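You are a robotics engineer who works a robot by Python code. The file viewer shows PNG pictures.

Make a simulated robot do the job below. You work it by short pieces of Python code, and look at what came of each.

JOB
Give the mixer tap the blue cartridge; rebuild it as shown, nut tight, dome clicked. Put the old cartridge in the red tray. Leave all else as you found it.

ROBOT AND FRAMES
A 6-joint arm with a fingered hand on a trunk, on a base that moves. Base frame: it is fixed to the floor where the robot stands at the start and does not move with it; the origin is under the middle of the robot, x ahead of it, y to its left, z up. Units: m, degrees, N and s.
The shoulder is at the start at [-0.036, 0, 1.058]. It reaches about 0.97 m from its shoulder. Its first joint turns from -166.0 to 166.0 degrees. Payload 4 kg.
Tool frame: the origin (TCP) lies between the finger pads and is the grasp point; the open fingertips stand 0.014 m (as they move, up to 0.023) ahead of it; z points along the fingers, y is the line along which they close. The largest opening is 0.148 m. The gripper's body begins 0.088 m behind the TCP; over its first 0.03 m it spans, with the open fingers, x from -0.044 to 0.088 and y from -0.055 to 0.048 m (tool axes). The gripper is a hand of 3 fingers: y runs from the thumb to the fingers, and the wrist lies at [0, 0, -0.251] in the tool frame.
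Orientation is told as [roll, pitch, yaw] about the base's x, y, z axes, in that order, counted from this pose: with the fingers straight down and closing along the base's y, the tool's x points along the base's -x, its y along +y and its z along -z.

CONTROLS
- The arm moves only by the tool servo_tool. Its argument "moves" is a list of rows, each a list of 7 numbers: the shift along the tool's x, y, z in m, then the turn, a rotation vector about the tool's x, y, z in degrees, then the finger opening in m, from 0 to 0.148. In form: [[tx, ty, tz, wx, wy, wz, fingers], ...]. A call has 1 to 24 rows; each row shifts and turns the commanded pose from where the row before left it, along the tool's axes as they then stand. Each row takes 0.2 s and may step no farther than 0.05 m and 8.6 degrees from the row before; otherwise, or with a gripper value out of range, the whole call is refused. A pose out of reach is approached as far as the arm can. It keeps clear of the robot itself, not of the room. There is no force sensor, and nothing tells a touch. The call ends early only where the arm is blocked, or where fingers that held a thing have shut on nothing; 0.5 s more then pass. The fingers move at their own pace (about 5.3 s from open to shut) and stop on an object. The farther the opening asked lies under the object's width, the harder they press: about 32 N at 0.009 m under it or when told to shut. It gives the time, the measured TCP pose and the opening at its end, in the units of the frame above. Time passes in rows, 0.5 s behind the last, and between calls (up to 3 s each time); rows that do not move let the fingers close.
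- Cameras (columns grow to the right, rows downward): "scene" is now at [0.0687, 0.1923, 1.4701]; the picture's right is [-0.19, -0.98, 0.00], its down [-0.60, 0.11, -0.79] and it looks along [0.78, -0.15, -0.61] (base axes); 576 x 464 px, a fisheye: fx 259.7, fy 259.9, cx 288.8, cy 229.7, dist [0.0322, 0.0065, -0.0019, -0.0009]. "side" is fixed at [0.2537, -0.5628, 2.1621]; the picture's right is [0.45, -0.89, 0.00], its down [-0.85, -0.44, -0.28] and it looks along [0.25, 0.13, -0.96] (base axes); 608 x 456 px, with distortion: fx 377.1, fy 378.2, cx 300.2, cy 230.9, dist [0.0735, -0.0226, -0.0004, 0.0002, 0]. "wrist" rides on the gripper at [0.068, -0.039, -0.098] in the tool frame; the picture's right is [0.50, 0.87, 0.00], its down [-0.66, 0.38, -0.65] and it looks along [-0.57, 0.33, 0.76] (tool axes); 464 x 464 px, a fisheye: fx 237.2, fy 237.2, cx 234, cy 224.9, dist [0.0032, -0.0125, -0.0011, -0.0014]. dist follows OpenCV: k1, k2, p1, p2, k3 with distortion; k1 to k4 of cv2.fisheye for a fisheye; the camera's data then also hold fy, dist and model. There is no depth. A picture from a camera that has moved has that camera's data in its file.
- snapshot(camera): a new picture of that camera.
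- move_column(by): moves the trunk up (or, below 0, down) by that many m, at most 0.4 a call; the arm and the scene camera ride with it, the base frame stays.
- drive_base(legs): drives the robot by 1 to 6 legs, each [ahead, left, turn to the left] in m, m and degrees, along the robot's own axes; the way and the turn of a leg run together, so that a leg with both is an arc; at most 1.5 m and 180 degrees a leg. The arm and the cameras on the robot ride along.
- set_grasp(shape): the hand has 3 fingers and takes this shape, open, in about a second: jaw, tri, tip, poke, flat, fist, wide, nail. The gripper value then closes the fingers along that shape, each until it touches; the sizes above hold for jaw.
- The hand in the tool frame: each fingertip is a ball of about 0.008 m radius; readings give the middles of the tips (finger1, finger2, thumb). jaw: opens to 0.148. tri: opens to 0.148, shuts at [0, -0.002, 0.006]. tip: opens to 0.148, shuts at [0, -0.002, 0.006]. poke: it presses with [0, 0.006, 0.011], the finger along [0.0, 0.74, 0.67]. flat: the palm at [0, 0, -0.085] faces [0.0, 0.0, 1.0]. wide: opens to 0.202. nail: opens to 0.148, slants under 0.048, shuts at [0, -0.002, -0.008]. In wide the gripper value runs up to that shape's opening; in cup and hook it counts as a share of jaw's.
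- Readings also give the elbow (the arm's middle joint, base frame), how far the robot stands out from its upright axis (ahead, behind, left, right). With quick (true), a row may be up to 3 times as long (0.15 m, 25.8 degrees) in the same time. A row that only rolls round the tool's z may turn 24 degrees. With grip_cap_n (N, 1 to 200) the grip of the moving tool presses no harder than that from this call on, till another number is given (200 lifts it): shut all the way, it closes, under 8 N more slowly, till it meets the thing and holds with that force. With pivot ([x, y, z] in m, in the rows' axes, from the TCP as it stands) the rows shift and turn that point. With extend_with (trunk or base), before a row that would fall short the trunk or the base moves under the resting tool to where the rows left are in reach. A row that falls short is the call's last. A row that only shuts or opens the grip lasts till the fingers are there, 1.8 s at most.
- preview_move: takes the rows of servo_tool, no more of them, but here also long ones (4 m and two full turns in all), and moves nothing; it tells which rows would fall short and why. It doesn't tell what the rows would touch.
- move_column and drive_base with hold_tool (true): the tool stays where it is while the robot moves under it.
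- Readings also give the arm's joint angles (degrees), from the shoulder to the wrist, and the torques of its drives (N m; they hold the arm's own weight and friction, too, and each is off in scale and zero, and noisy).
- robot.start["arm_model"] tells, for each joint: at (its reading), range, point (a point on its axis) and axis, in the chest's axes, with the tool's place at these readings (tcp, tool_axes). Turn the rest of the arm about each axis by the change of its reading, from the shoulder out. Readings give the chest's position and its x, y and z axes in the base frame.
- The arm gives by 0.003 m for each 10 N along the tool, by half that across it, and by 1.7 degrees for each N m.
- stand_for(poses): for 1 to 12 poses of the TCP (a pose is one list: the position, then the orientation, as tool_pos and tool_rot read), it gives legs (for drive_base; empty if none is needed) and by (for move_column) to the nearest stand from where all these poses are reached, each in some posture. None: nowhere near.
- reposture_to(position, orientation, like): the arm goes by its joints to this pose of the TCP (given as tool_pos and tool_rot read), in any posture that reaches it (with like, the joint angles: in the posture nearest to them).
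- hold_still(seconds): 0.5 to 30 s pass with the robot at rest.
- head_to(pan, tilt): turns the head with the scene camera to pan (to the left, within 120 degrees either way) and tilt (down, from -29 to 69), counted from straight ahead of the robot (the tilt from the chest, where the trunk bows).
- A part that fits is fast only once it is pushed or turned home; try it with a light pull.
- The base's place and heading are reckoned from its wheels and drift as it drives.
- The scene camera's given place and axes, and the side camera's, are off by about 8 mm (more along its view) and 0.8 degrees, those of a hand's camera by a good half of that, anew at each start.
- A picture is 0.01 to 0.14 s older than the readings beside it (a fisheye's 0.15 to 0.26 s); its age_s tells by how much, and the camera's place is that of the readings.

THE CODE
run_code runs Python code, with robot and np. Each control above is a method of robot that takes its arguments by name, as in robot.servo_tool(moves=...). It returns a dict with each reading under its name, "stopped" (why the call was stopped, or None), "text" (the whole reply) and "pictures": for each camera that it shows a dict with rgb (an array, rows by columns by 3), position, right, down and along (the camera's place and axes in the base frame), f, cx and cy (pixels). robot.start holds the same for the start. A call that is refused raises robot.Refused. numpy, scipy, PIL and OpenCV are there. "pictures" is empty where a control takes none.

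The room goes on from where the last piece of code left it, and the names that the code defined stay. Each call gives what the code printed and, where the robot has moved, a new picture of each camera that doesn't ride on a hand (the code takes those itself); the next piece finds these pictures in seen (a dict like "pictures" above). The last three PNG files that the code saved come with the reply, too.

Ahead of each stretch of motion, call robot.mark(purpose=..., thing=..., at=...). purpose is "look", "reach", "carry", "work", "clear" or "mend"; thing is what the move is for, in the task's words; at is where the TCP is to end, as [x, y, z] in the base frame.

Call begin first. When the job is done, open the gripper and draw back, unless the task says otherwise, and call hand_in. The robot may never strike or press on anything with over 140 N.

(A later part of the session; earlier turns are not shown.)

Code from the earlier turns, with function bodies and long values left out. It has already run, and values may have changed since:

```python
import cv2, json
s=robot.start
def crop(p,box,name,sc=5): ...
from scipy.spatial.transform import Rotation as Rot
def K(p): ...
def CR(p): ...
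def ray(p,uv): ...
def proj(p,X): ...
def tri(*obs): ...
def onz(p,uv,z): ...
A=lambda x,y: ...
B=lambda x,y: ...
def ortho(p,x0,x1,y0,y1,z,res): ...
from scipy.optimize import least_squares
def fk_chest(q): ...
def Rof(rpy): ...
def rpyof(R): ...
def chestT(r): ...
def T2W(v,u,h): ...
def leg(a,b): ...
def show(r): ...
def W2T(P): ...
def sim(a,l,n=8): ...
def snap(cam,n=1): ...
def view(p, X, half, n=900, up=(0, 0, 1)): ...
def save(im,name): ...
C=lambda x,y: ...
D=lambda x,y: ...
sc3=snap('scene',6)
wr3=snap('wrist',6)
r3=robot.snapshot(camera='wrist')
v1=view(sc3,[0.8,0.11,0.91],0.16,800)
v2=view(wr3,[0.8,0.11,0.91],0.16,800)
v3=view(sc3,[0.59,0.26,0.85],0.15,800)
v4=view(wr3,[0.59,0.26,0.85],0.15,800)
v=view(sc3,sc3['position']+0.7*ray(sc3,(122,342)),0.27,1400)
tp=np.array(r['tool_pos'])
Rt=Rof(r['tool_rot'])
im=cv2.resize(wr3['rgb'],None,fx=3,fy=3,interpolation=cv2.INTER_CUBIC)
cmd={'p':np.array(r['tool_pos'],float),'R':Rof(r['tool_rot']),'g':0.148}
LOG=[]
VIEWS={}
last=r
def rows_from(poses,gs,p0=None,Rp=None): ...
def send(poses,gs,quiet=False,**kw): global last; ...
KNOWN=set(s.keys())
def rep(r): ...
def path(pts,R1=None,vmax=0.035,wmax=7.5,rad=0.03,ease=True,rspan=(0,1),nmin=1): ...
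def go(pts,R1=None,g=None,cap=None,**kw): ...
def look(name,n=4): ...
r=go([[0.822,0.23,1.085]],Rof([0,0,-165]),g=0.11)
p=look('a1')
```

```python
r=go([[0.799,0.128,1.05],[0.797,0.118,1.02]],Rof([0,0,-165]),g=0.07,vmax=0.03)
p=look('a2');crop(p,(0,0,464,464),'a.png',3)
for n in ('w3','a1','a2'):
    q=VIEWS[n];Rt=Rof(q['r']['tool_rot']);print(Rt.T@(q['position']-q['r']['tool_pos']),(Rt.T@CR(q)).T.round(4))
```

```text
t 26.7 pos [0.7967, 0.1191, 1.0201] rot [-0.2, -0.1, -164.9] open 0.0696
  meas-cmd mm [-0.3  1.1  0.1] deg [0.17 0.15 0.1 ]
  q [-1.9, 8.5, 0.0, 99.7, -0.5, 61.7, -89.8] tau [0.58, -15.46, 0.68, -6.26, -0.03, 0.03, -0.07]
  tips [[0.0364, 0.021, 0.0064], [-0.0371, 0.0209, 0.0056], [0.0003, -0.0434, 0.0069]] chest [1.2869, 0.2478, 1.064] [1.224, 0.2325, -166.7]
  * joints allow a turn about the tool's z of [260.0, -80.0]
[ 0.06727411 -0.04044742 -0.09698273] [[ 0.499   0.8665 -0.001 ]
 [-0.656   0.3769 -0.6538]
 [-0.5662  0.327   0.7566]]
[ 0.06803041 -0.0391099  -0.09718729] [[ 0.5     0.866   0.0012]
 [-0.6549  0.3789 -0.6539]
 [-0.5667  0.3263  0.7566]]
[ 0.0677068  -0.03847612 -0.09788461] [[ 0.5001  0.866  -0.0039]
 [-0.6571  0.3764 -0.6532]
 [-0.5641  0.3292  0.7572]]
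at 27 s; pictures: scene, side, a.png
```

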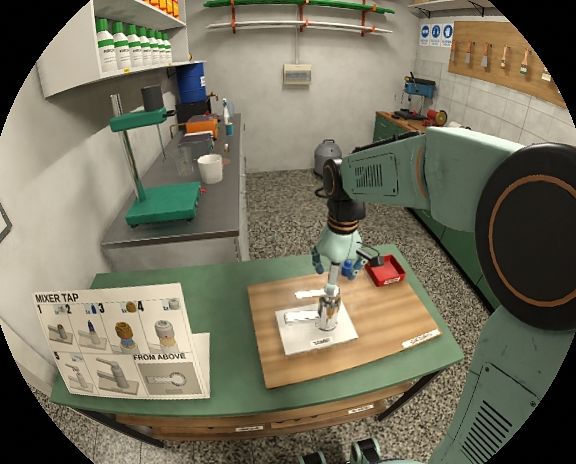

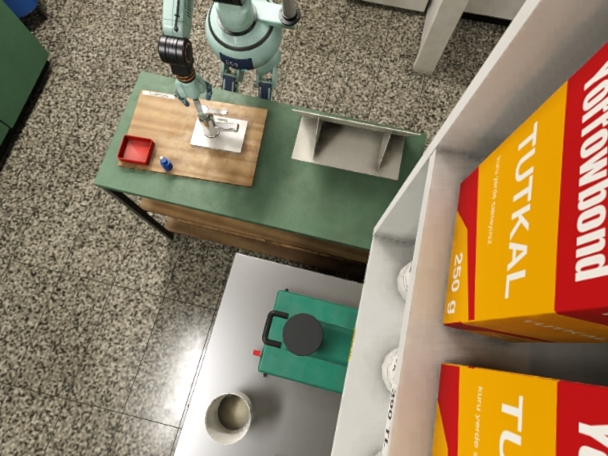

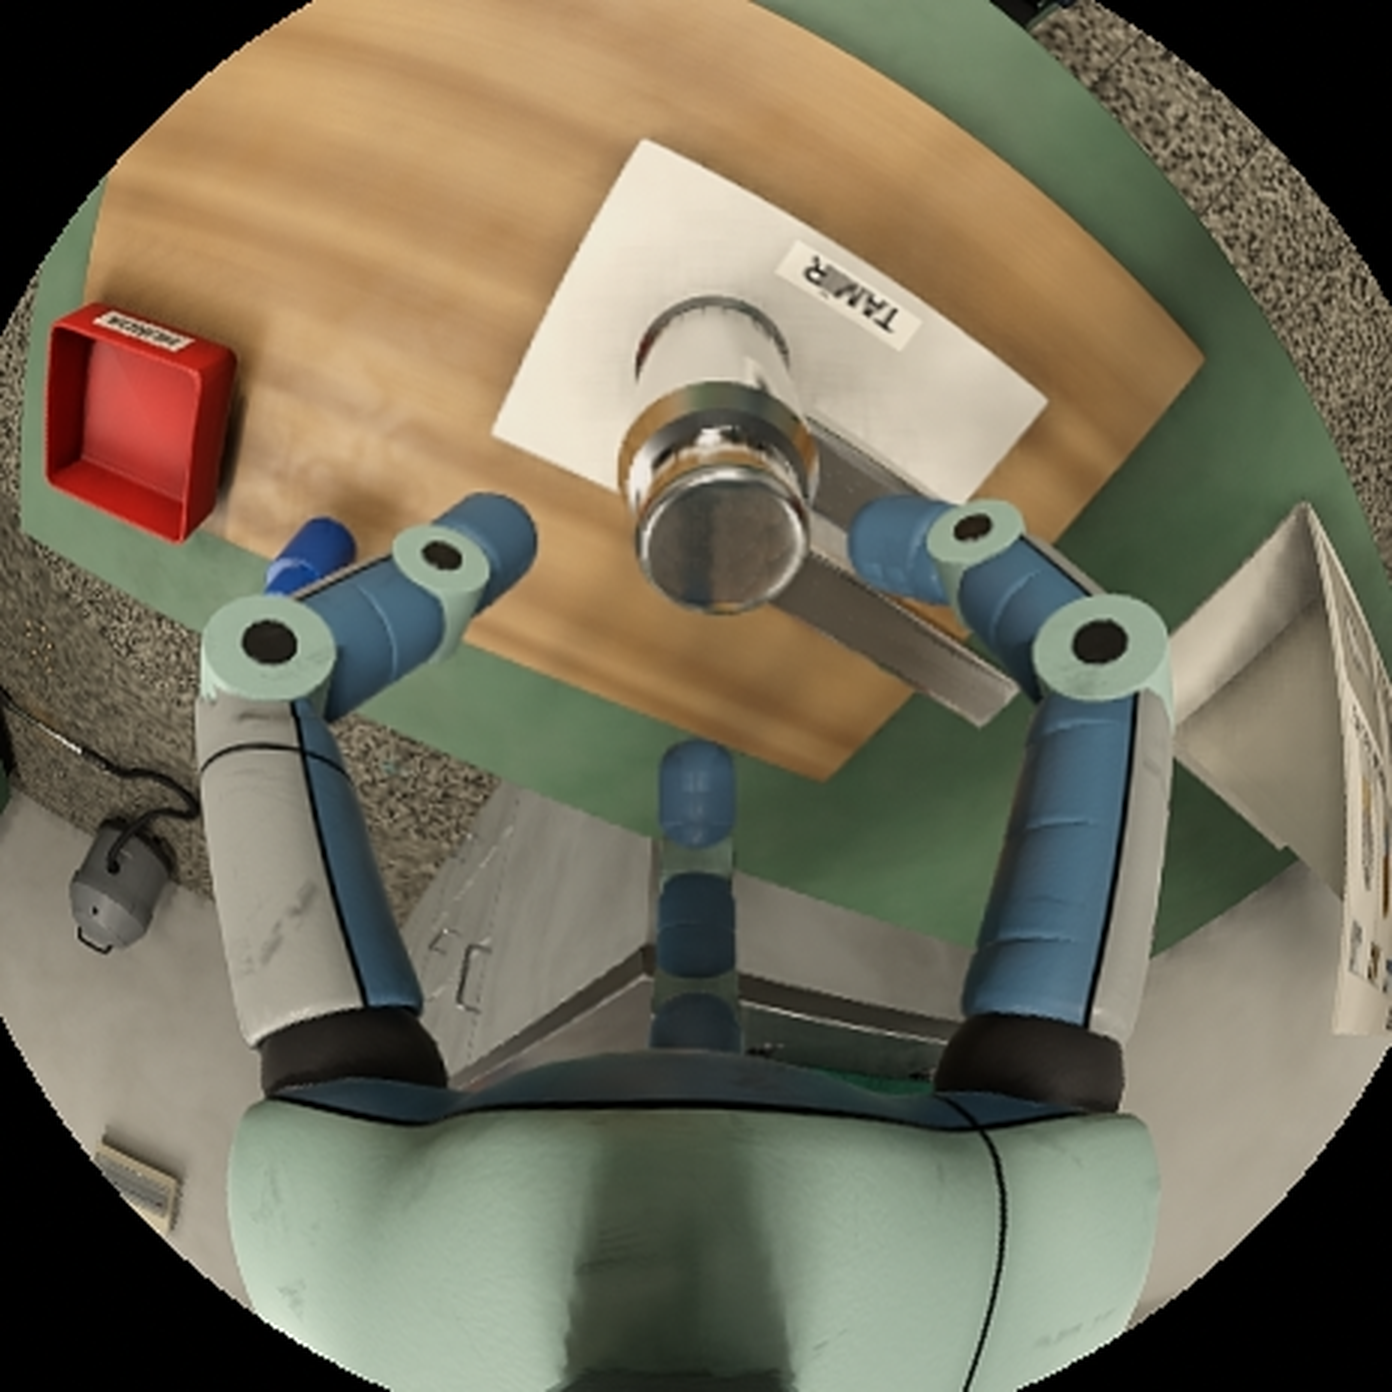

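```python
from scipy.ndimage import map_coordinates, gaussian_filter
Rc0=np.array([[0.5,0.866,0],[-0.6555,0.3784,-0.6536],[-0.566,0.3268,0.7568]]).T
Rc0=Rot.from_matrix(Rc0).as_matrix();tc0=np.array([0.0678,-0.0391,-0.0975])
def rect(c):
    # c: cx,cy,yaw,half depth,half length,z -> corners nr,fr,fl,nl
    a=np.radians(c[2]);e=np.array([np.cos(a),np.sin(a),0]);f=np.array([-np.sin(a),np.cos(a),0]);o=np.array([c[0],c[1],c[5]])
    return np.array([o+e*c[3]+f*c[4],o-e*c[3]+f*c[4],o-e*c[3]-f*c[4],o+e*c[3]-f*c[4]])
M0={'plate':[0.808,0.09,15,0.069,0.101,0.834],'board':[0.76,0.17,16.5,0.169,0.26,0.824],'lab':[0.857,0.103,15,0.008,0.03,0.834],'lab2':[0.85,0.40,16.5,0.008,0.06,0.824],'table':[0.82,-0.12,12.5,0.258,0.61,0.812]}
S3=lambda x,y:((x+.5)/3-.5,(y+.5)/3-.5);S2=lambda x,y:((x+.5)/2-.5,(y+.5)/2-.5)
OBS={'a2':[('plate',0,S3(644,139)),('plate',1,S3(492,433)),('plate',3,S3(1048,402)),('board',3,S3(1205,357)),('board',2,S3(822,780)),('lab',0,S3(797,239)),('lab',1,S3(775,272)),('lab',2,S3(898,350)),('lab',3,S3(922,320)),('table',1,S3(22,528))],
'a1':[('plate',0,S3(785,337)),('plate',1,S3(651,545)),('board',0,S3(389,21)),('board',3,S3(1180,483)),('board',2,S3(877,794)),('lab2',0,S3(402,30)),('lab2',1,S3(389,57)),('lab2',2,S3(622,136)),('lab2',3,S3(641,109)),('lab',0,S3(887,418)),('lab',1,S3(873,441)),('table',1,S3(165,588))],
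'w3':[('plate',0,S2(613,379)),('plate',1,S2(539,466)),('board',0,S2(415,194)),('board',2,S2(633,565)),('table',0,S2(432,85)),('table',1,S2(247,470)),('lab2',0,S2(421,203)),('lab2',1,S2(415,216)),('lab2',2,S2(543,279)),('lab2',3,S2(551,266))]}
def toolmeas(q):
    R1=Rof(q['r']['tool_rot']);R2=Rot.from_matrix(CR(q)@Rc0.T).as_matrix()
    R=Rot.from_matrix([R1,R2]).mean().as_matrix()
    return (np.array(q['r']['tool_pos'])+q['position']-R@tc0)/2,R
def camfrom(q,tp,Rt,he):
    Rc=Rt@Rot.from_rotvec(he[3:6]).as_matrix()@Rc0;o=dict(q)
    o['position']=tp+Rt@(tc0+he[:3]);o['right'],o['down'],o['along']=Rc.T
    if len(he)>6: o['f']=o['fy']=237.2+he[6];o['cx']=234+he[7];o['cy']=224.9+he[8]
    return o
def edge_search(img,uv,nrm,w,rng=3.0,sign=0):
    t=np.arange(-rng,rng+.01,0.125)
    g=img@np.array(w,float) if img.ndim==3 else img
    tg=np.c_[-nrm[:,1],nrm[:,0]];prof=0
    for o in(-1,0,1):
        P=uv[:,None,:]+t[None,:,None]*nrm[:,None,:]+o*tg[:,None,:]
        prof=prof+map_coordinates(g,[P[...,1],P[...,0]],order=3,mode='nearest')/3
    d=gaussian_filter(np.gradient(prof,0.125,axis=1),(0,3),mode='nearest');d=np.abs(d) if sign==0 else d*sign
    k=d.argmax(1);st=d.max(1);st[(k<2)|(k>len(t)-3)]=0
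    return uv+t[k][:,None]*nrm,st
# fingertip silhouettes
TIPOBS=[]
im_all=[]
for n,specs in {'a2':[(0,S3(897,543),16,(110,270)),(1,S3(697,779),13,(185,355)),(2,S3(489,541),16,(-100,50))],'a1':[(0,S3(1000,497),15.5,(130,300)),(1,S3(697,830),11.5,(185,355)),(2,S3(388,497),15.5,(-120,40))],'w3':[(0,S2(725,304),14.5,(160,320)),(1,S2(464,581),10.5,(185,355)),(2,S2(203,305),14.5,(-140,20))]}.items():
    q=VIEWS[n];img=q['rgb'].astype(float)
    for k,c,rad,(a0,a1) in specs:
        a=np.radians(np.linspace(a0,a1,20));nr=np.c_[np.cos(a),np.sin(a)]
        e,st=edge_search(img,np.array(c)+rad*nr,nr,[1,0.3,-0.7],3,1)
        TIPOBS.append((n,k,e[st>5]))
def tipmodel(q,k):
    t=np.array(q['r']['fingertips']);rr=np.hypot(t[:,0],t[:,1]).mean()
    a=np.radians([30,150,270][k]);return np.array([rr*np.cos(a),rr*np.sin(a),0.0061])
def rays(p,uv):
    n=cv2.fisheye.undistortPoints(np.array(uv,float).reshape(-1,1,2),K(p),np.array(p['dist'],float)).reshape(-1,2)
    d=np.c_[n,np.ones(len(n))]@CR(p).T;return d/np.linalg.norm(d,axis=1)[:,None]
def tipres(he,rb):
    out=[]
    for n,k,e in TIPOBS:
        c=camfrom(VIEWS[n],np.zeros(3),np.eye(3),he);X=tipmodel(VIEWS[n],k)-c['position']
        out.append(np.linalg.norm(np.cross(rays(c,e),X),axis=1)-rb)
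    return out
f=lambda x:np.r_[np.concatenate(tipres(x[:6],x[6]))/0.0008,x[:3]/0.006,x[3:6]/0.009]
sol=least_squares(f,np.r_[np.zeros(6),0.0085],loss='soft_l1',x_scale=0.001);print(sol.x[:3]*1000,np.degrees(sol.x[3:6]),sol.x[6])
print([(round(x.mean()*1000,2),round(x.std()*1000,2),len(x)) for x in tipres(sol.x[:6],sol.x[6])])
names=list(OBS);mk=list(M0)
def unpack(x,names):
    he=x[:6];rb=x[6];M={k:x[7+6*i:13+6*i] for i,k in enumerate(mk)};o=7+6*len(mk)
    return he,rb,M,{n:x[o+6*i:o+6*i+6] for i,n in enumerate(names)}
def camv(n,he,d):
    tp,Rt=VIEWS[n].setdefault('tm',None) or toolmeas(VIEWS[n]);VIEWS[n]['tm']=(tp,Rt)
    return camfrom(VIEWS[n],tp+d[:3],Rot.from_rotvec(d[3:]).as_matrix()@Rt,he)
def priors(he,rb,M,Dv):
    out=[np.concatenate(tipres(he,rb))/0.0008,he[:3]/0.006,he[3:6]/0.009,[(M['lab'][5]-M['plate'][5]-0.0003)/0.0003,(M['lab2'][5]-M['board'][5]-0.0003)/0.0003,(M['lab'][2]-M['plate'][2])/0.3]]
    for k in mk: out.append((M[k]-M0[k])/np.array([.1,.1,10,.1,.1,.1]))
    for d in Dv.values(): out+=[d[:3]/0.0006,d[3:]/np.radians(0.12)]
    return out
def f(x):
    he,rb,M,Dv=unpack(x,names);out=priors(he,rb,M,Dv)
    for n in names:
        c=camv(n,he,Dv[n]);out.append(((proj(c,[rect(M[k])[i] for k,i,_ in OBS[n]])-[uv for _,_,uv in OBS[n]])/0.4).ravel())
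    return np.concatenate(out)
x0=np.r_[sol.x,np.concatenate([M0[k] for k in mk]),np.zeros(6*len(names))]
sol2=least_squares(f,x0,loss='soft_l1',x_scale='jac');he,rb,M,Dv=unpack(sol2.x,names)
print(sol2.cost,he[:3]*1000,np.degrees(he[3:]),rb)
for k in M: print(k,M[k].round(4))
for n in names: print(n,(Dv[n][:3]*1000).round(2),np.degrees(Dv[n][3:]).round(2))
c3,c1,c2=[camv(n,he,Dv[n]) for n in('w3','a1','a2')]
print('hub',tri((c2,S3(722,545)),(c1,S3(874,680)),(c3,S2(654,546))))
print('lever tip',tri((c2,S3(1019,688)),(c1,S3(1032,752))),tri((c2,S3(979,727)),(c1,S3(1009,773))))
print('cart',tri((c1,S3(467,699)),(c3,S2(451,542))))
```

```text
[ 6.85703279 -0.87401675 -4.85681275] [ 0.03953139 -0.61183311  0.0980298 ] 0.008997127354751019
[(np.float64(0.16), np.float64(0.26), 20), (np.float64(0.45), np.float64(0.46), 20), (np.float64(-0.01), np.float64(0.1), 20), (np.float64(-0.26), np.float64(0.24), 20), (np.float64(-0.1), np.float64(0.28), 20), (np.float64(-0.26), np.float64(0.32), 20), (np.float64(-0.01), np.float64(0.28), 20), (np.float64(-0.02), np.float64(0.19), 20), (np.float64(0.13), np.float64(0.35), 20)]
41.4055321105285 [ 6.48252027 -1.39399235 -4.94727199] [-0.13102141 -0.46611163 -0.0098292 ] 0.00899713952849101
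plate [ 0.8082  0.086  15.169   0.0698  0.0998  0.8391]
board [ 0.7571  0.1711 15.9789  0.168   0.2592  0.8273]
lab [8.6160e-01 1.0100e-01 1.5296e+01 8.0000e-03 2.9800e-02 8.3950e-01]
lab2 [8.56900e-01 3.92300e-01 1.60784e+01 7.60000e-03 6.47000e-02 8.27600e-01]
table [ 0.7993 -0.126  11.527   0.2566  0.6082  0.8174]
a2 [-0.33 -0.21  0.2 ] [-0.01  0.02  0.02]
a1 [-0.11  0.72 -0.64] [ 0.15 -0.04  0.15]
w3 [ 0.54 -0.29  0.27] [-0.09  0.01 -0.03]
hub (array([0.8013, 0.1151, 0.9837]), array([0.0007, 0.0008, 0.001 ]))
lever tip (array([0.8329, 0.0358, 0.9937]), array([0.0005, 0.0005])) (array([0.8166, 0.0266, 0.99  ]), array([0., 0.]))
cart (array([0.5965, 0.1961, 0.9017]), array([0.0005, 0.0005]))
at 27 s; pictures: none, as the robot has not moved
```

```python
CAL={'he':he,'rb':rb,'M':M,'D':dict(Dv)};EDG={}
WT={'plate':([0,0.2,1],-1),'board':([1,0.0,-0.0],-1),'lab2':([0,0.2,1],-1),'lab':([.4,.4,.2],-1)}
def getedges(n,rng=2.5):
    c=camv(n,CAL['he'],CAL['D'].setdefault(n,np.zeros(6)));img=c['rgb'].astype(float);E=[]
    for k in('plate','board','lab2'):
        cs=rect(CAL['M'][k]);cen=cs.mean(0)
        for i in range(4):
            a,b=cs[i],cs[(i+1)%4];out=(a+b)/2-cen;out/=np.linalg.norm(out)
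            if k!='lab2' and (c['position']-a)@out>0.01: continue
            if k=='lab2' and i in(0,3): continue
            m=max(3,int(np.linalg.norm(b-a)/0.005));P=a+np.linspace(0,1,m+2)[1:-1,None]*(b-a)
            uv=proj(c,P);tg=proj(c,P+(b-a)*1e-3)-uv;tg/=np.linalg.norm(tg,axis=1)[:,None];nr=np.c_[-tg[:,1],tg[:,0]]
            nr*=np.sign(((proj(c,P+out*1e-3)-uv)*nr).sum(1))[:,None]
            ok=(uv.min(1)>6)&(uv.max(1)<457)&(np.hypot(uv[:,0]-234,uv[:,1]-225)<250)
            if ok.sum()<2: continue
            uv,nr=uv[ok],nr[ok];e,st=edge_search(img,uv,nr,WT[k][0],rng,WT[k][1])
            col=lambda P:np.stack([map_coordinates(img[...,j],[P[:,1],P[:,0]],order=1,mode='nearest') for j in range(3)],1)+1
            ci,co=col(e-3*nr),col(e+3*nr)
            wood=lambda c:(c[:,0]/c[:,1]>1.12)&(c[:,0]/c[:,1]<1.65)&(c[:,1]/c[:,2]>1.18)&(c[:,0]>70)
            white=lambda c:(c[:,2]>115)&(c[:,0]/c[:,2]<1.28)&(c[:,0]>=c[:,1])
            green=lambda c:(c[:,1]/c[:,0]>1.08)&(c[:,1]/c[:,2]>1.18)
            ok=(st>6)&((wood(ci)&green(co)) if k=='board' else (white(ci)&wood(co)))
            if ok.sum()>1: E.append((k,i,e[ok]))
    EDG[n]=E
def edgeres(n,c,M):
    out=[np.zeros(0)]
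    for k,i,e in EDG[n]:
        cs=rect(M[k])-c['position'];nn=np.cross(cs[i],cs[(i+1)%4]);nn/=np.linalg.norm(nn)
        out.append(rays(c,e)@nn*237)
    return np.concatenate(out)
def fitview(n,verbose=True):
    for rng in(3.5,1.8):
        getedges(n,rng)
        f=lambda d:np.r_[edgeres(n,camv(n,CAL['he'],d),CAL['M'])/0.4,d[:3]/0.0007,d[3:]/np.radians(0.15)]
        CAL['D'][n]=least_squares(f,CAL['D'][n],loss='soft_l1',x_scale=0.001).x
    d=CAL['D'][n];c=camv(n,CAL['he'],d);e=edgeres(n,c,CAL['M'])
    c['tp']=VIEWS[n]['tm'][0]+d[:3];c['Rt']=Rot.from_rotvec(d[3:]).as_matrix()@VIEWS[n]['tm'][1]
    if verbose: print(n,'edges',len(e),'mad',np.median(np.abs(e)).round(2),'tool',c['tp'].round(4),rpyof(c['Rt']).round(2),'-cmd',((c['tp']-VIEWS[n]['cmd']['p'])*1000).round(1),'d',(d[:3]*1000).round(1))
    return c
def BA(names):
    for n in names: fitview(n,False)
    def f(x):
        he,rb,M,Dv=unpack(x,names);out=priors(he,rb,M,Dv)
        for n in names:
            c=camv(n,he,Dv[n]);out.append(edgeres(n,c,M)/0.4)
            if n in OBS: out.append(((proj(c,[rect(M[k])[i] for k,i,_ in OBS[n]])-[uv for _,_,uv in OBS[n]])/0.6).ravel())
        return np.concatenate(out)
    x0=np.r_[CAL['he'],CAL['rb'],np.concatenate([CAL['M'][k] for k in mk]),np.concatenate([CAL['D'][n] for n in names])]
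    so=least_squares(f,x0,loss='soft_l1',x_scale='jac',max_nfev=25);he,rb,M,Dv=unpack(so.x,names);CAL.update(he=he,rb=rb,M=M);CAL['D'].update(Dv)
    print('cost',so.cost,(he[:3]*1000).round(2),np.degrees(he[3:]).round(2))
    for k in('plate','board'): print(k,M[k].round(4))
    for n in names: fitview(n)
np.set_printoptions(suppress=True,linewidth=160)
BA(['w3','a1','a2'])
def circ(xy,z,rad,n=72): 
    a=np.linspace(0,2*np.pi,n);return np.c_[xy[0]+rad*np.cos(a),xy[1]+rad*np.sin(a),np.full(n,z)]
def draw(v,P,col=(255,0,0),dots=False):
    uv=proj(v,P)
    if dots:
        for u in uv: cv2.circle(v['rgb'],(int(round(u[0]*16)),int(round(u[1]*16))),24,col,-1,cv2.LINE_AA,4)
    else: cv2.polylines(v['rgb'],[np.int32(uv*16)],False,col,1,cv2.LINE_AA,4)
cs=[fitview(n,False) for n in('w3','a1','a2')]
print('hub',tri((cs[2],S3(722,545)),(cs[1],S3(874,680)),(cs[0],S2(654,546))))
pl=CAL['M']['plate'];a=np.radians(pl[2]);AX=pl[:2]+0.03*np.array([-np.sin(a),np.cos(a)]);print(AX)
vs=[view(c,[AX[0],AX[1],0.925],0.095,700) for c in cs]
for v in vs:
    for z,rad in[(pl[5],0.031),(0.9837,0.016),(0.981,0.019),(0.962,0.019),(0.946,0.027)]: draw(v,circ(AX,z,rad,40),(255,0,255),True)
save(np.hstack([v['rgb'] for v in vs]),'a.png')
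```

```text
cost 71.42104071390973 [ 6.29 -1.55 -5.07] [-0.17 -0.38 -0.05]
plate [ 0.8091  0.0872 15.4024  0.0698  0.0995  0.8416]
board [ 0.7567  0.1703 15.9835  0.17    0.2598  0.8268]
w3 edges 207 mad 0.07 tool [0.8708 0.4276 1.1398] [   0.11    0.04 -166.66] -cmd [ 0.9  0.3 -0.1] d [ 1.3 -0.2  0.2]
a1 edges 287 mad 0.07 tool [0.8221 0.2316 1.0863] [  -0.01   -0.07 -165.27] -cmd [0.1 1.6 1.3] d [-0.2  0.9 -0.5]
a2 edges 240 mad 0.07 tool [0.7964 0.1185 1.0204] [  -0.13    0.01 -164.87] -cmd [-0.6  0.5  0.4] d [-0.4 -0.2  0.1]
hub (array([0.802 , 0.1154, 0.9843]), array([0.0004, 0.0008, 0.0004]))
[0.80108961 0.11611129]
at 27 s; pictures: none, as the robot has not moved
```

View /workdir/runs/start0/a.png

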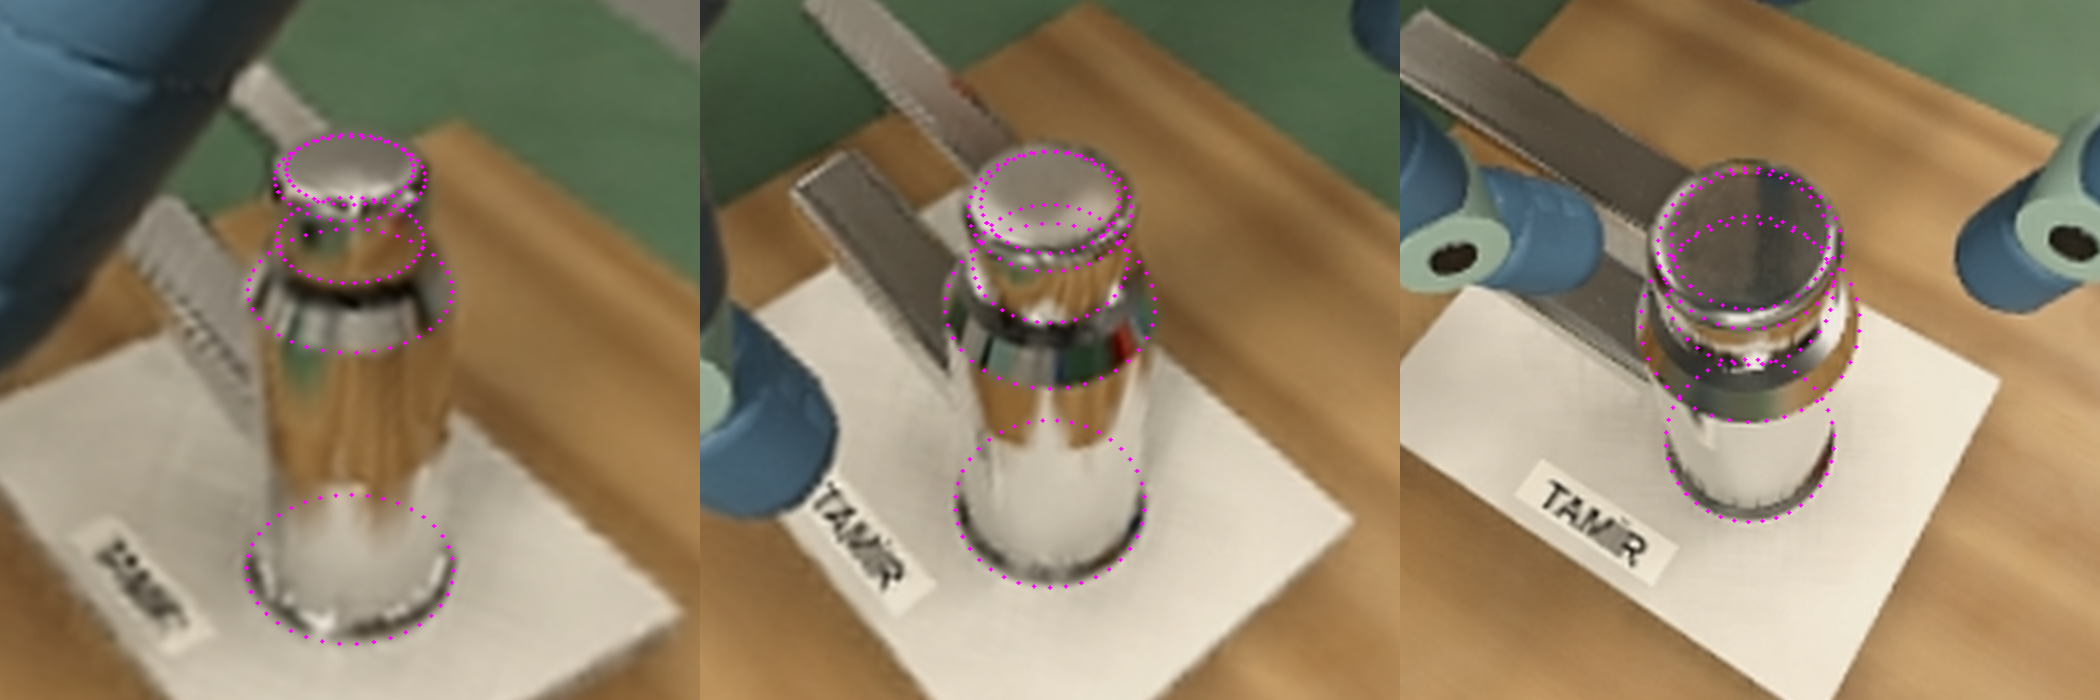

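```python
YAW=-164.6
robot.mark(purpose='reach',thing='lever of the mixer tap',at=[0.8014,0.1155,0.9775])
r=go([[0.8014,0.1155,1.0],[0.8014,0.1155,0.9775]],Rof([0,0,YAW]),g=0.05,vmax=0.014,rad=0.015)
look('a3');c=fitview('a3')
v=view(c,[AX[0],AX[1],0.97],0.07,900)
for z,rad in[(0.985,0.016),(0.982,0.019),(0.961,0.019),(0.946,0.027)]: draw(v,circ(AX,z,rad,40),(255,0,255),True)
save(v,'v1.png');crop(c,(0,0,464,464),'v2.png',2)
```

```text
t 28.1 pos [0.8011, 0.117, 0.9779] rot [-0.1, -0.1, -164.9] open 0.05
  meas-cmd mm [-0.3  1.5  0.4] deg [ 0.07  0.12 -0.3 ]
  q [-2.4, 10.7, 0.0, 104.2, -0.6, 55.0, -89.2] tau [0.22, -15.65, 0.77, -6.12, -0.06, 0.12, 0.03]
  tips [[0.0283, 0.0157, 0.0049], [-0.0278, 0.0157, 0.0052], [-0.0003, -0.0317, 0.0061]] chest [1.287, 0.2478, 1.064] [1.224, 0.2325, -166.7]
  * joints allow a turn about the tool's z of [260.0, -80.0]
a3 edges 227 mad 0.06 tool [0.801  0.1149 0.9761] [  -0.02   -0.   -164.81] -cmd [-0.4 -0.6 -1.4] d [-0.2 -1.1 -1.9]
at 28 s; pictures: scene, side, v1.png, v2.png
```

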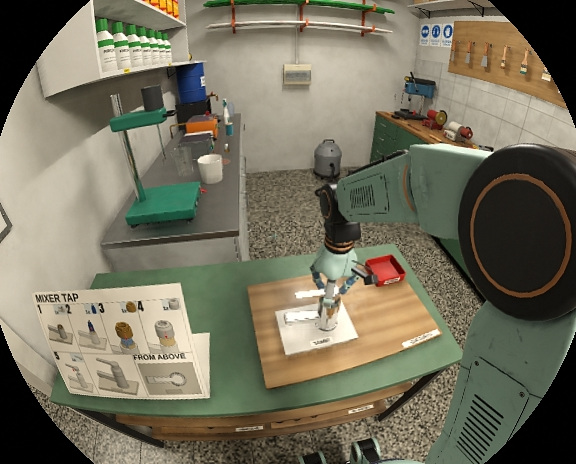

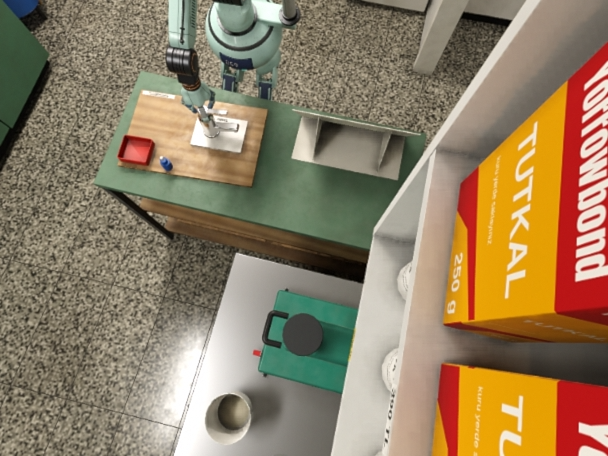

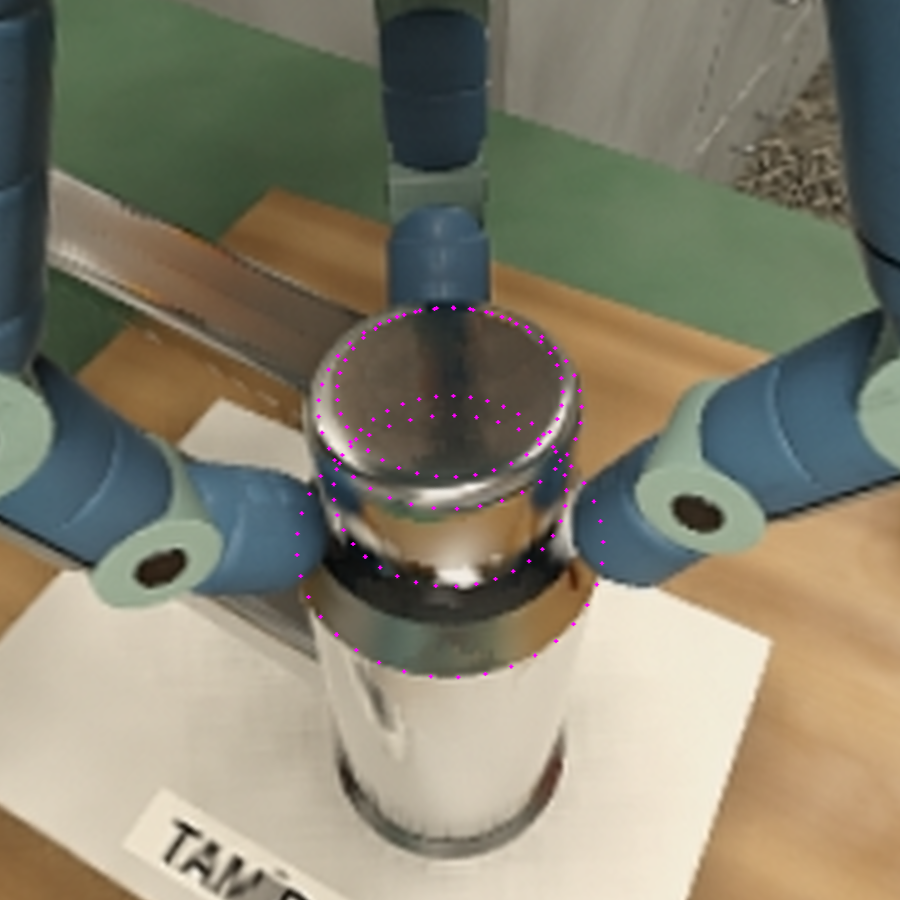

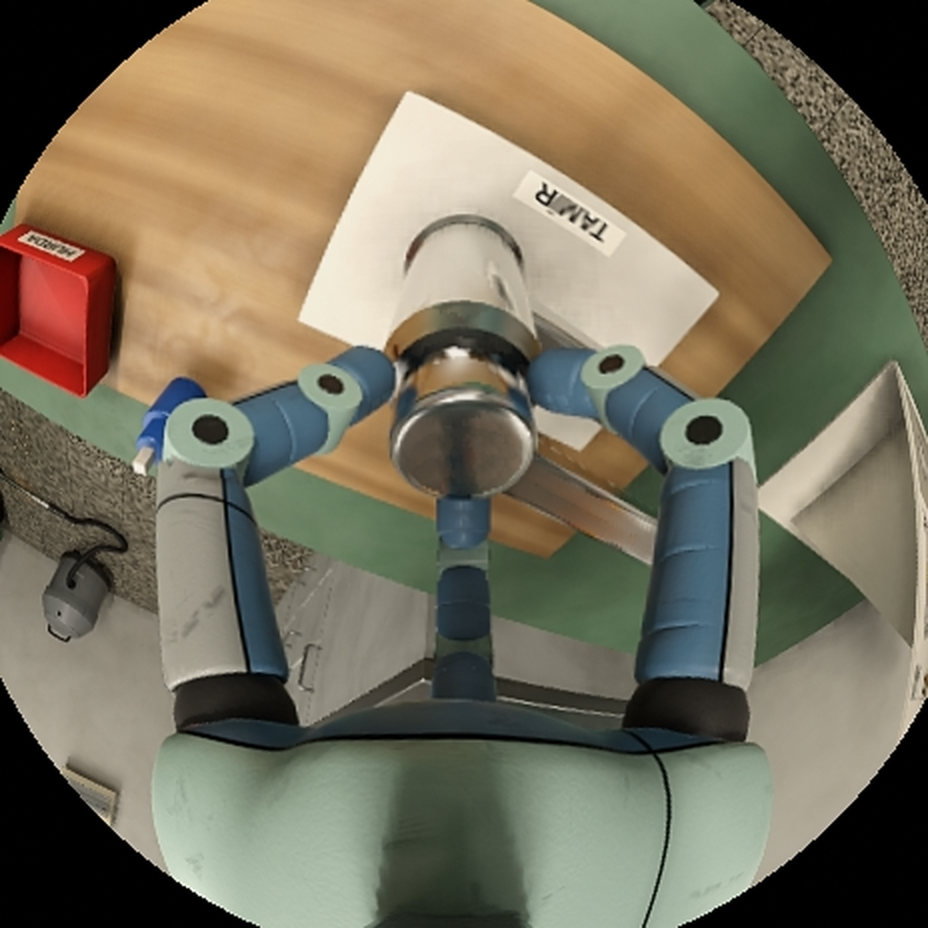

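```python
def grip(g,cap=None,n=1):
    return send([(cmd['p'],cmd['R'])]*n,[g]*n,**({'grip_cap_n':cap} if cap else {}))
def tipc(r):
    t=np.array(r['fingertips']);A_=2*(t[1:,:2]-t[0,:2]);b=(t[1:,:2]**2).sum(1)-(t[0,:2]**2).sum()
    c=np.linalg.solve(A_,b);return (c*1000).round(1),round(np.linalg.norm(t[0,:2]-c)*1000,1)
r=grip(0.026);print(tipc(r))
look('l0');c0=fitview('l0')
robot.mark(purpose='work',thing='lever: pull it off the stem',at=[0.8014,0.1155,1.012])
r=go([[0.8014,0.1155,0.9925]],vmax=0.004);print(tipc(r))
look('l1');c1=fitview('l1')
save(np.hstack([view(c,c['tp']-[0,0,0.012],0.06,750)['rgb'] for c in(c0,c1)]),'v1.png')
```

```text
t 29.6 pos [0.8009, 0.1173, 0.9776] rot [-0.2, -0.2, -164.8] open 0.0403
  meas-cmd mm [-0.5  1.8  0.1] deg [ 0.14  0.25 -0.2 ]
  q [-2.4, 10.7, 0.0, 104.2, -0.6, 55.0, -89.2] tau [0.2, -15.67, 0.75, -6.65, 0.22, 0.12, -0.03]
  tips [[0.0213, 0.0129, 0.0051], [-0.0198, 0.012, 0.0033], [-0.0001, -0.0252, 0.005]] chest [1.2868, 0.2479, 1.064] [1.224, 0.2325, -166.7]
  * joints allow a turn about the tool's z of [260.0, -80.0]
(array([ 1. , -0.8]), np.float64(24.4))
l0 edges 226 mad 0.07 tool [0.8008 0.1153 0.9761] [  -0.02   -0.05 -164.81] -cmd [-0.6 -0.2 -1.4] d [-0.2 -1.  -1.6]
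t 31.2 pos [0.8009, 0.1158, 0.9945] rot [-0.2, -0.2, -164.9] open 0.0402
  meas-cmd mm [-0.5  0.3  2. ] deg [ 0.14  0.25 -0.3 ]
  q [-2.4, 9.7, 0.0, 102.7, -0.6, 57.4, -89.3] tau [0.17, -15.22, 0.35, -6.72, -0.17, -0.14, -0.04]
  tips [[0.0215, 0.0146, 0.0045], [-0.0185, 0.0109, 0.0031], [0.0007, -0.0249, 0.003]] chest [1.287, 0.2478, 1.064] [1.2241, 0.2325, -166.7]
  * joints allow a turn about the tool's z of [260.0, -80.0]
(array([ 2.7, -0.8]), np.float64(24.2))
l1 edges 213 mad 0.07 tool [0.8003 0.115  0.9926] [  -0.06   -0.1  -164.83] -cmd [-1.1 -0.5  0.1] d [-0.4 -1.1 -1.4]
at 31 s; pictures: scene, side, v1.png
```

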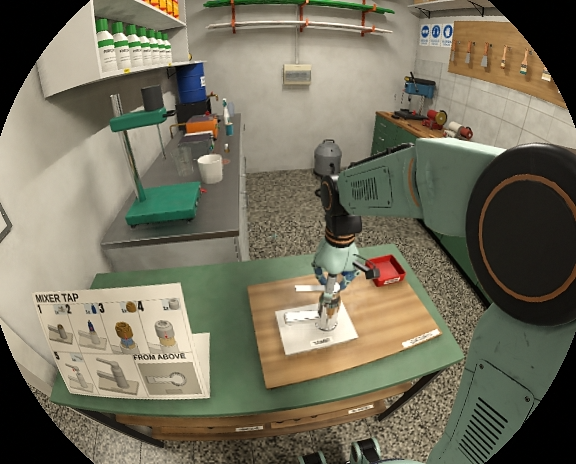

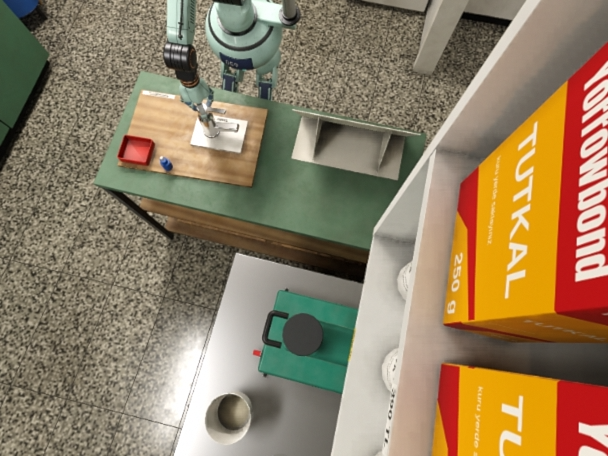

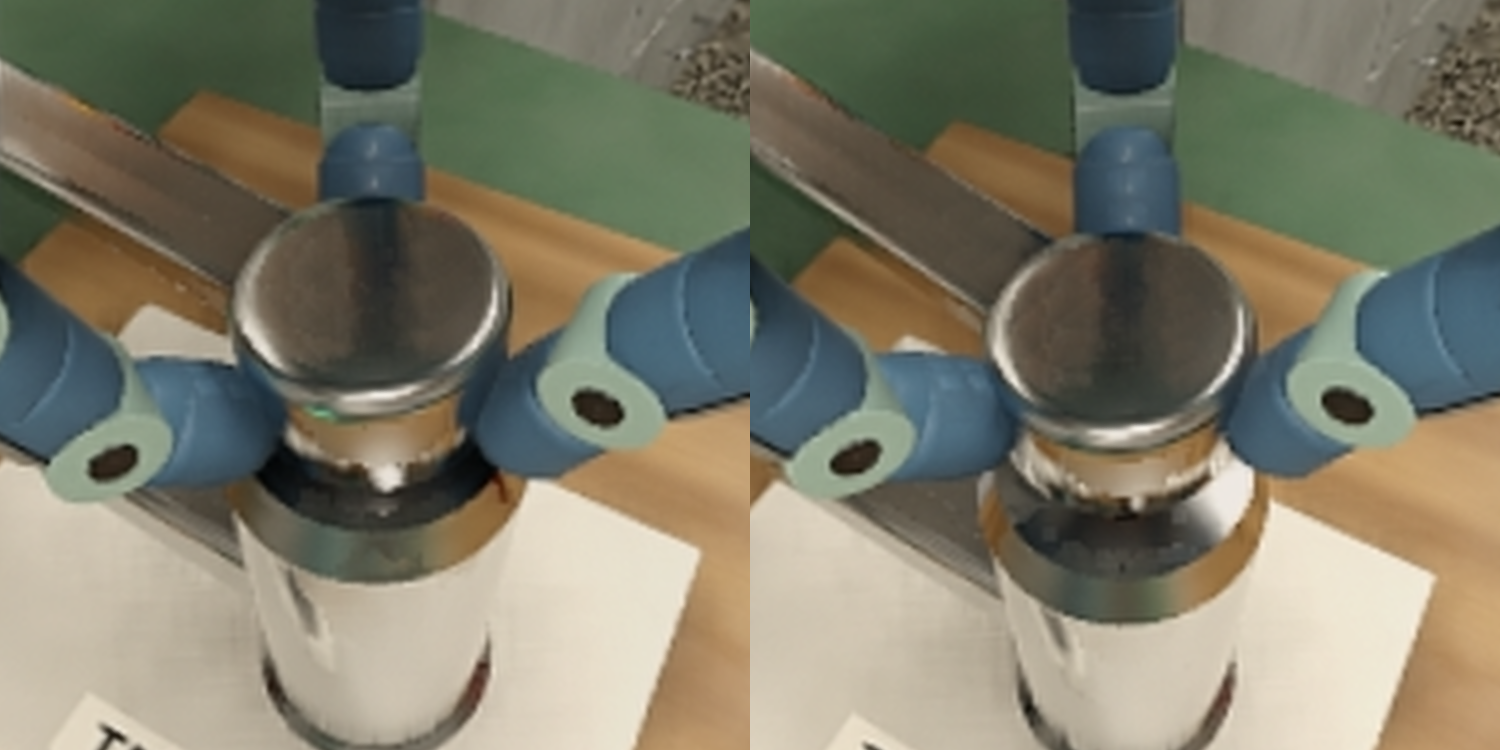

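```python
def fitcirc(c,uvs,rad=None,z=None,x0=None):
    d=np.array([ray(c,u) for u in uvs])
    def f(x):
        zz=x[2] if z is None else z;rr=rad if z is None else x[2]
        P=c['position']+d*((zz-c['position'][2])/d[:,2])[:,None]
        return (np.hypot(P[:,0]-x[0],P[:,1]-x[1])-rr)*1000
    so=least_squares(f,x0,x_scale=0.001);return so.x.round(4),np.abs(so.fun).max().round(2)
va,vb=[view(c,c['tp']-[0,0,0.012],0.06,750) for c in(c0,c1)]
pa=[(231,315),(511,310),(372,197),(372,420),(272,232),(470,230),(270,388),(472,388)]
pb=[(986-750,343),(1257-750,340),(1122-750,231),(1122-750,449),(1027-750,262),(1218-750,263),(1025-750,416),(1218-750,417)]
print(fitcirc(va,pa,rad=0.0195,x0=[.8,.116,.98]),fitcirc(vb,pb,rad=0.0195,x0=[.8,.116,.98]))
sc=snap('scene',6);sd=snap('side',6)
save(np.hstack([view(sc,[AX[0],AX[1]-0.02,0.97],0.09,700)['rgb'],view(sd,[AX[0],AX[1]-0.02,0.97],0.09,700)['rgb']]),'v1.png')
save(np.hstack([cv2.resize(c['rgb'][100:340,90:400],None,fx=3,fy=3,interpolation=cv2.INTER_CUBIC) for c in(c0,c1)]),'v2.png')
```

```text
(array([0.8042, 0.118 , 0.9873]), np.float64(0.65)) (array([0.8038, 0.1178, 0.9972]), np.float64(0.36))
at 31 s; pictures: v1.png, v2.png
```

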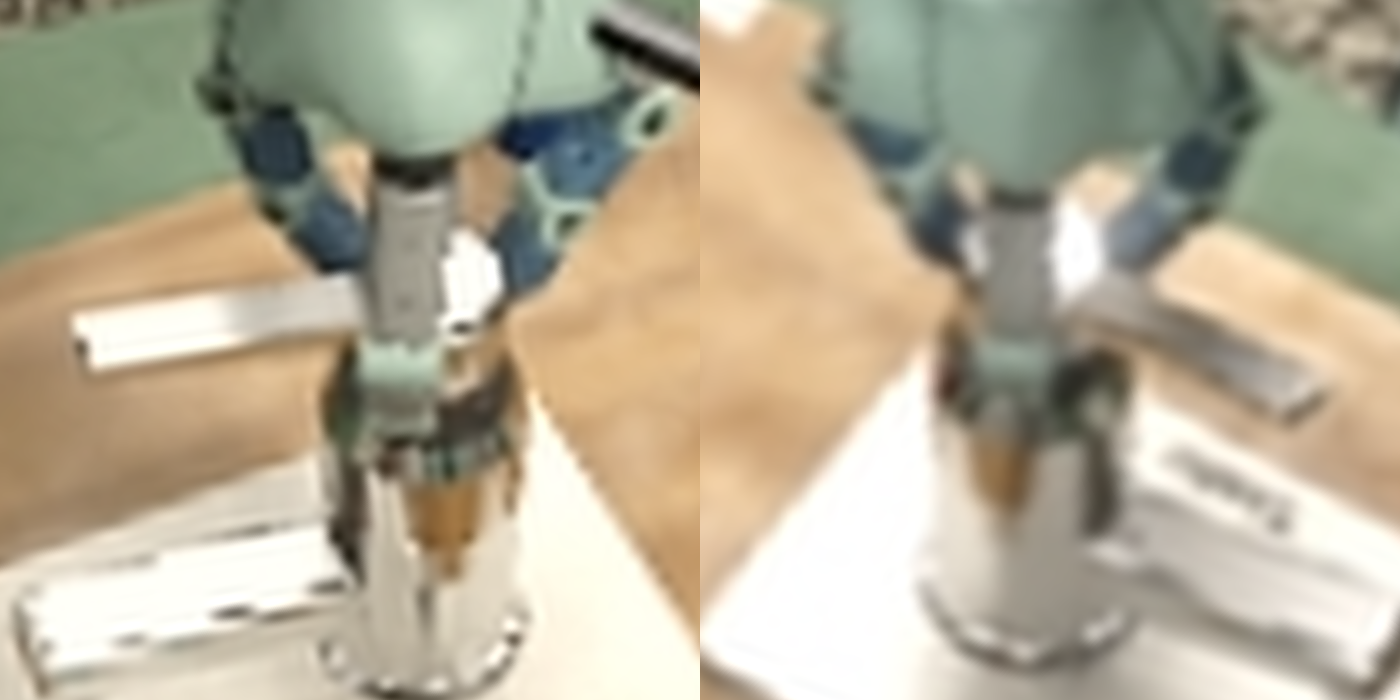

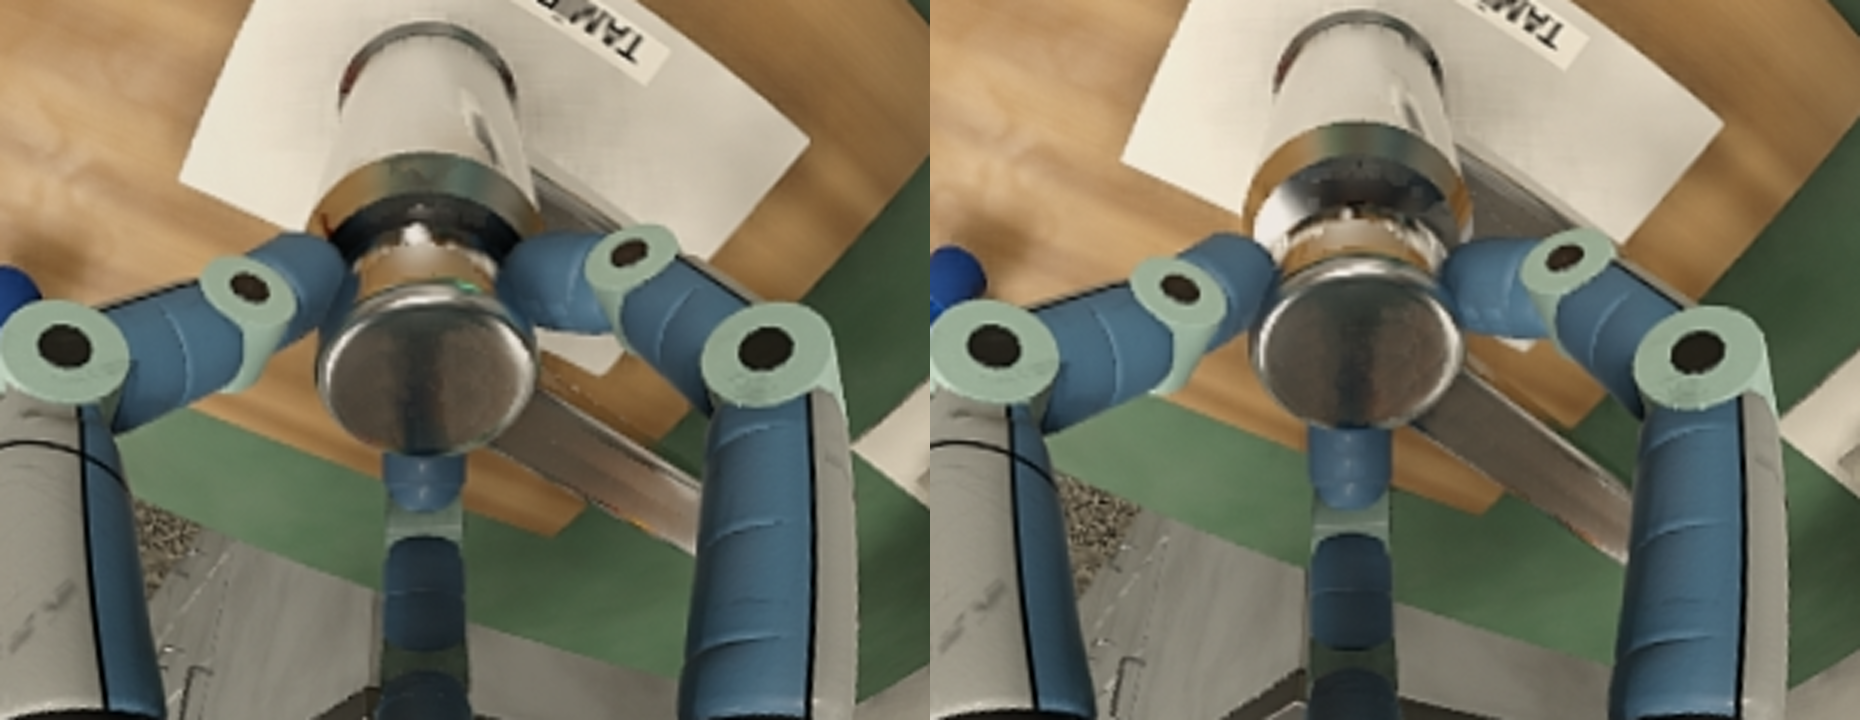

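```python
a=np.radians(15.4);E_=np.array([np.cos(a),np.sin(a),0]);F_=np.array([-np.sin(a),np.cos(a),0])
def PL(e,f,z): return np.array([0.8091,0.0872,0])+e*E_+f*F_+[0,0,z]
def onplane(c,uv,p0,n):
    d=ray(c,uv);return c['position']+d*((p0-c['position'])@n)/(d@n)
A3=np.r_[AX,0];ca2=fitview('a2',False)
for uv,off in[((1019,688),0.01),((815,545),0.01),((979,727),-0.01),((778,604),-0.01)]:
    X=onplane(ca2,S3(*uv),A3+off*E_,E_);print(((X-A3)@F_).round(4),X[2].round(4))
LEV=PL(0.058,0.15,0.851);print(LEV)
robot.mark(purpose='carry',thing='lever, to the board',at=LEV.tolist())
ps=[(cmd['p']+[0,0,dz],cmd['R']) for dz in(0.004,0.009,0.016)]
sv=dict(cmd);cmd['p']=ps[-1][0]
ps+=path([[0.8014,0.1155,1.035],PL(0.058,0.15,1.02),PL(0.058,0.15,0.862)],vmax=0.03,rad=0.04);cmd.update(sv)
r=send(ps,[0.026]*len(ps));print(tipc(r))
look('l2');c=fitview('l2')
save(view(c,c['tp']-[0,0,0.012],0.06,750),'v1.png');crop(c,(0,0,464,464),'v2.png',2)
```

```text
-0.0857 0.9943
-0.0207 0.98
-0.0925 0.9878
-0.0236 0.9776
[0.82518412 0.24721657 0.851     ]
t 34.7 pos [0.8264, 0.2484, 0.8632] rot [-0.1, -0.1, -164.9] open 0.0404
  meas-cmd mm [1.2 1.2 1.2] deg [ 0.07  0.12 -0.3 ]
  q [14.5, 17.2, 0.0, 118.0, 4.3, 35.1, -109.7] tau [1.28, -15.75, 0.6, -5.68, -0.03, 0.07, -0.03]
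  tips [[0.0231, 0.0134, 0.0036], [-0.0181, 0.0107, 0.003], [0.0006, -0.0261, 0.0042]] chest [1.287, 0.2478, 1.064] [1.2241, 0.2325, -166.7]
  * joints allow a turn about the tool's z of [280.0, -60.0]
(array([ 3.4, -1.5]), np.float64(24.7))
l2 edges 180 mad 0.07 tool [0.8233 0.2469 0.8628] [  -0.02    0.12 -164.8 ] -cmd [-1.9 -0.3  0.8] d [-2.4 -0.8 -0.3]
at 35 s; pictures: scene, side, v1.png, v2.png
```

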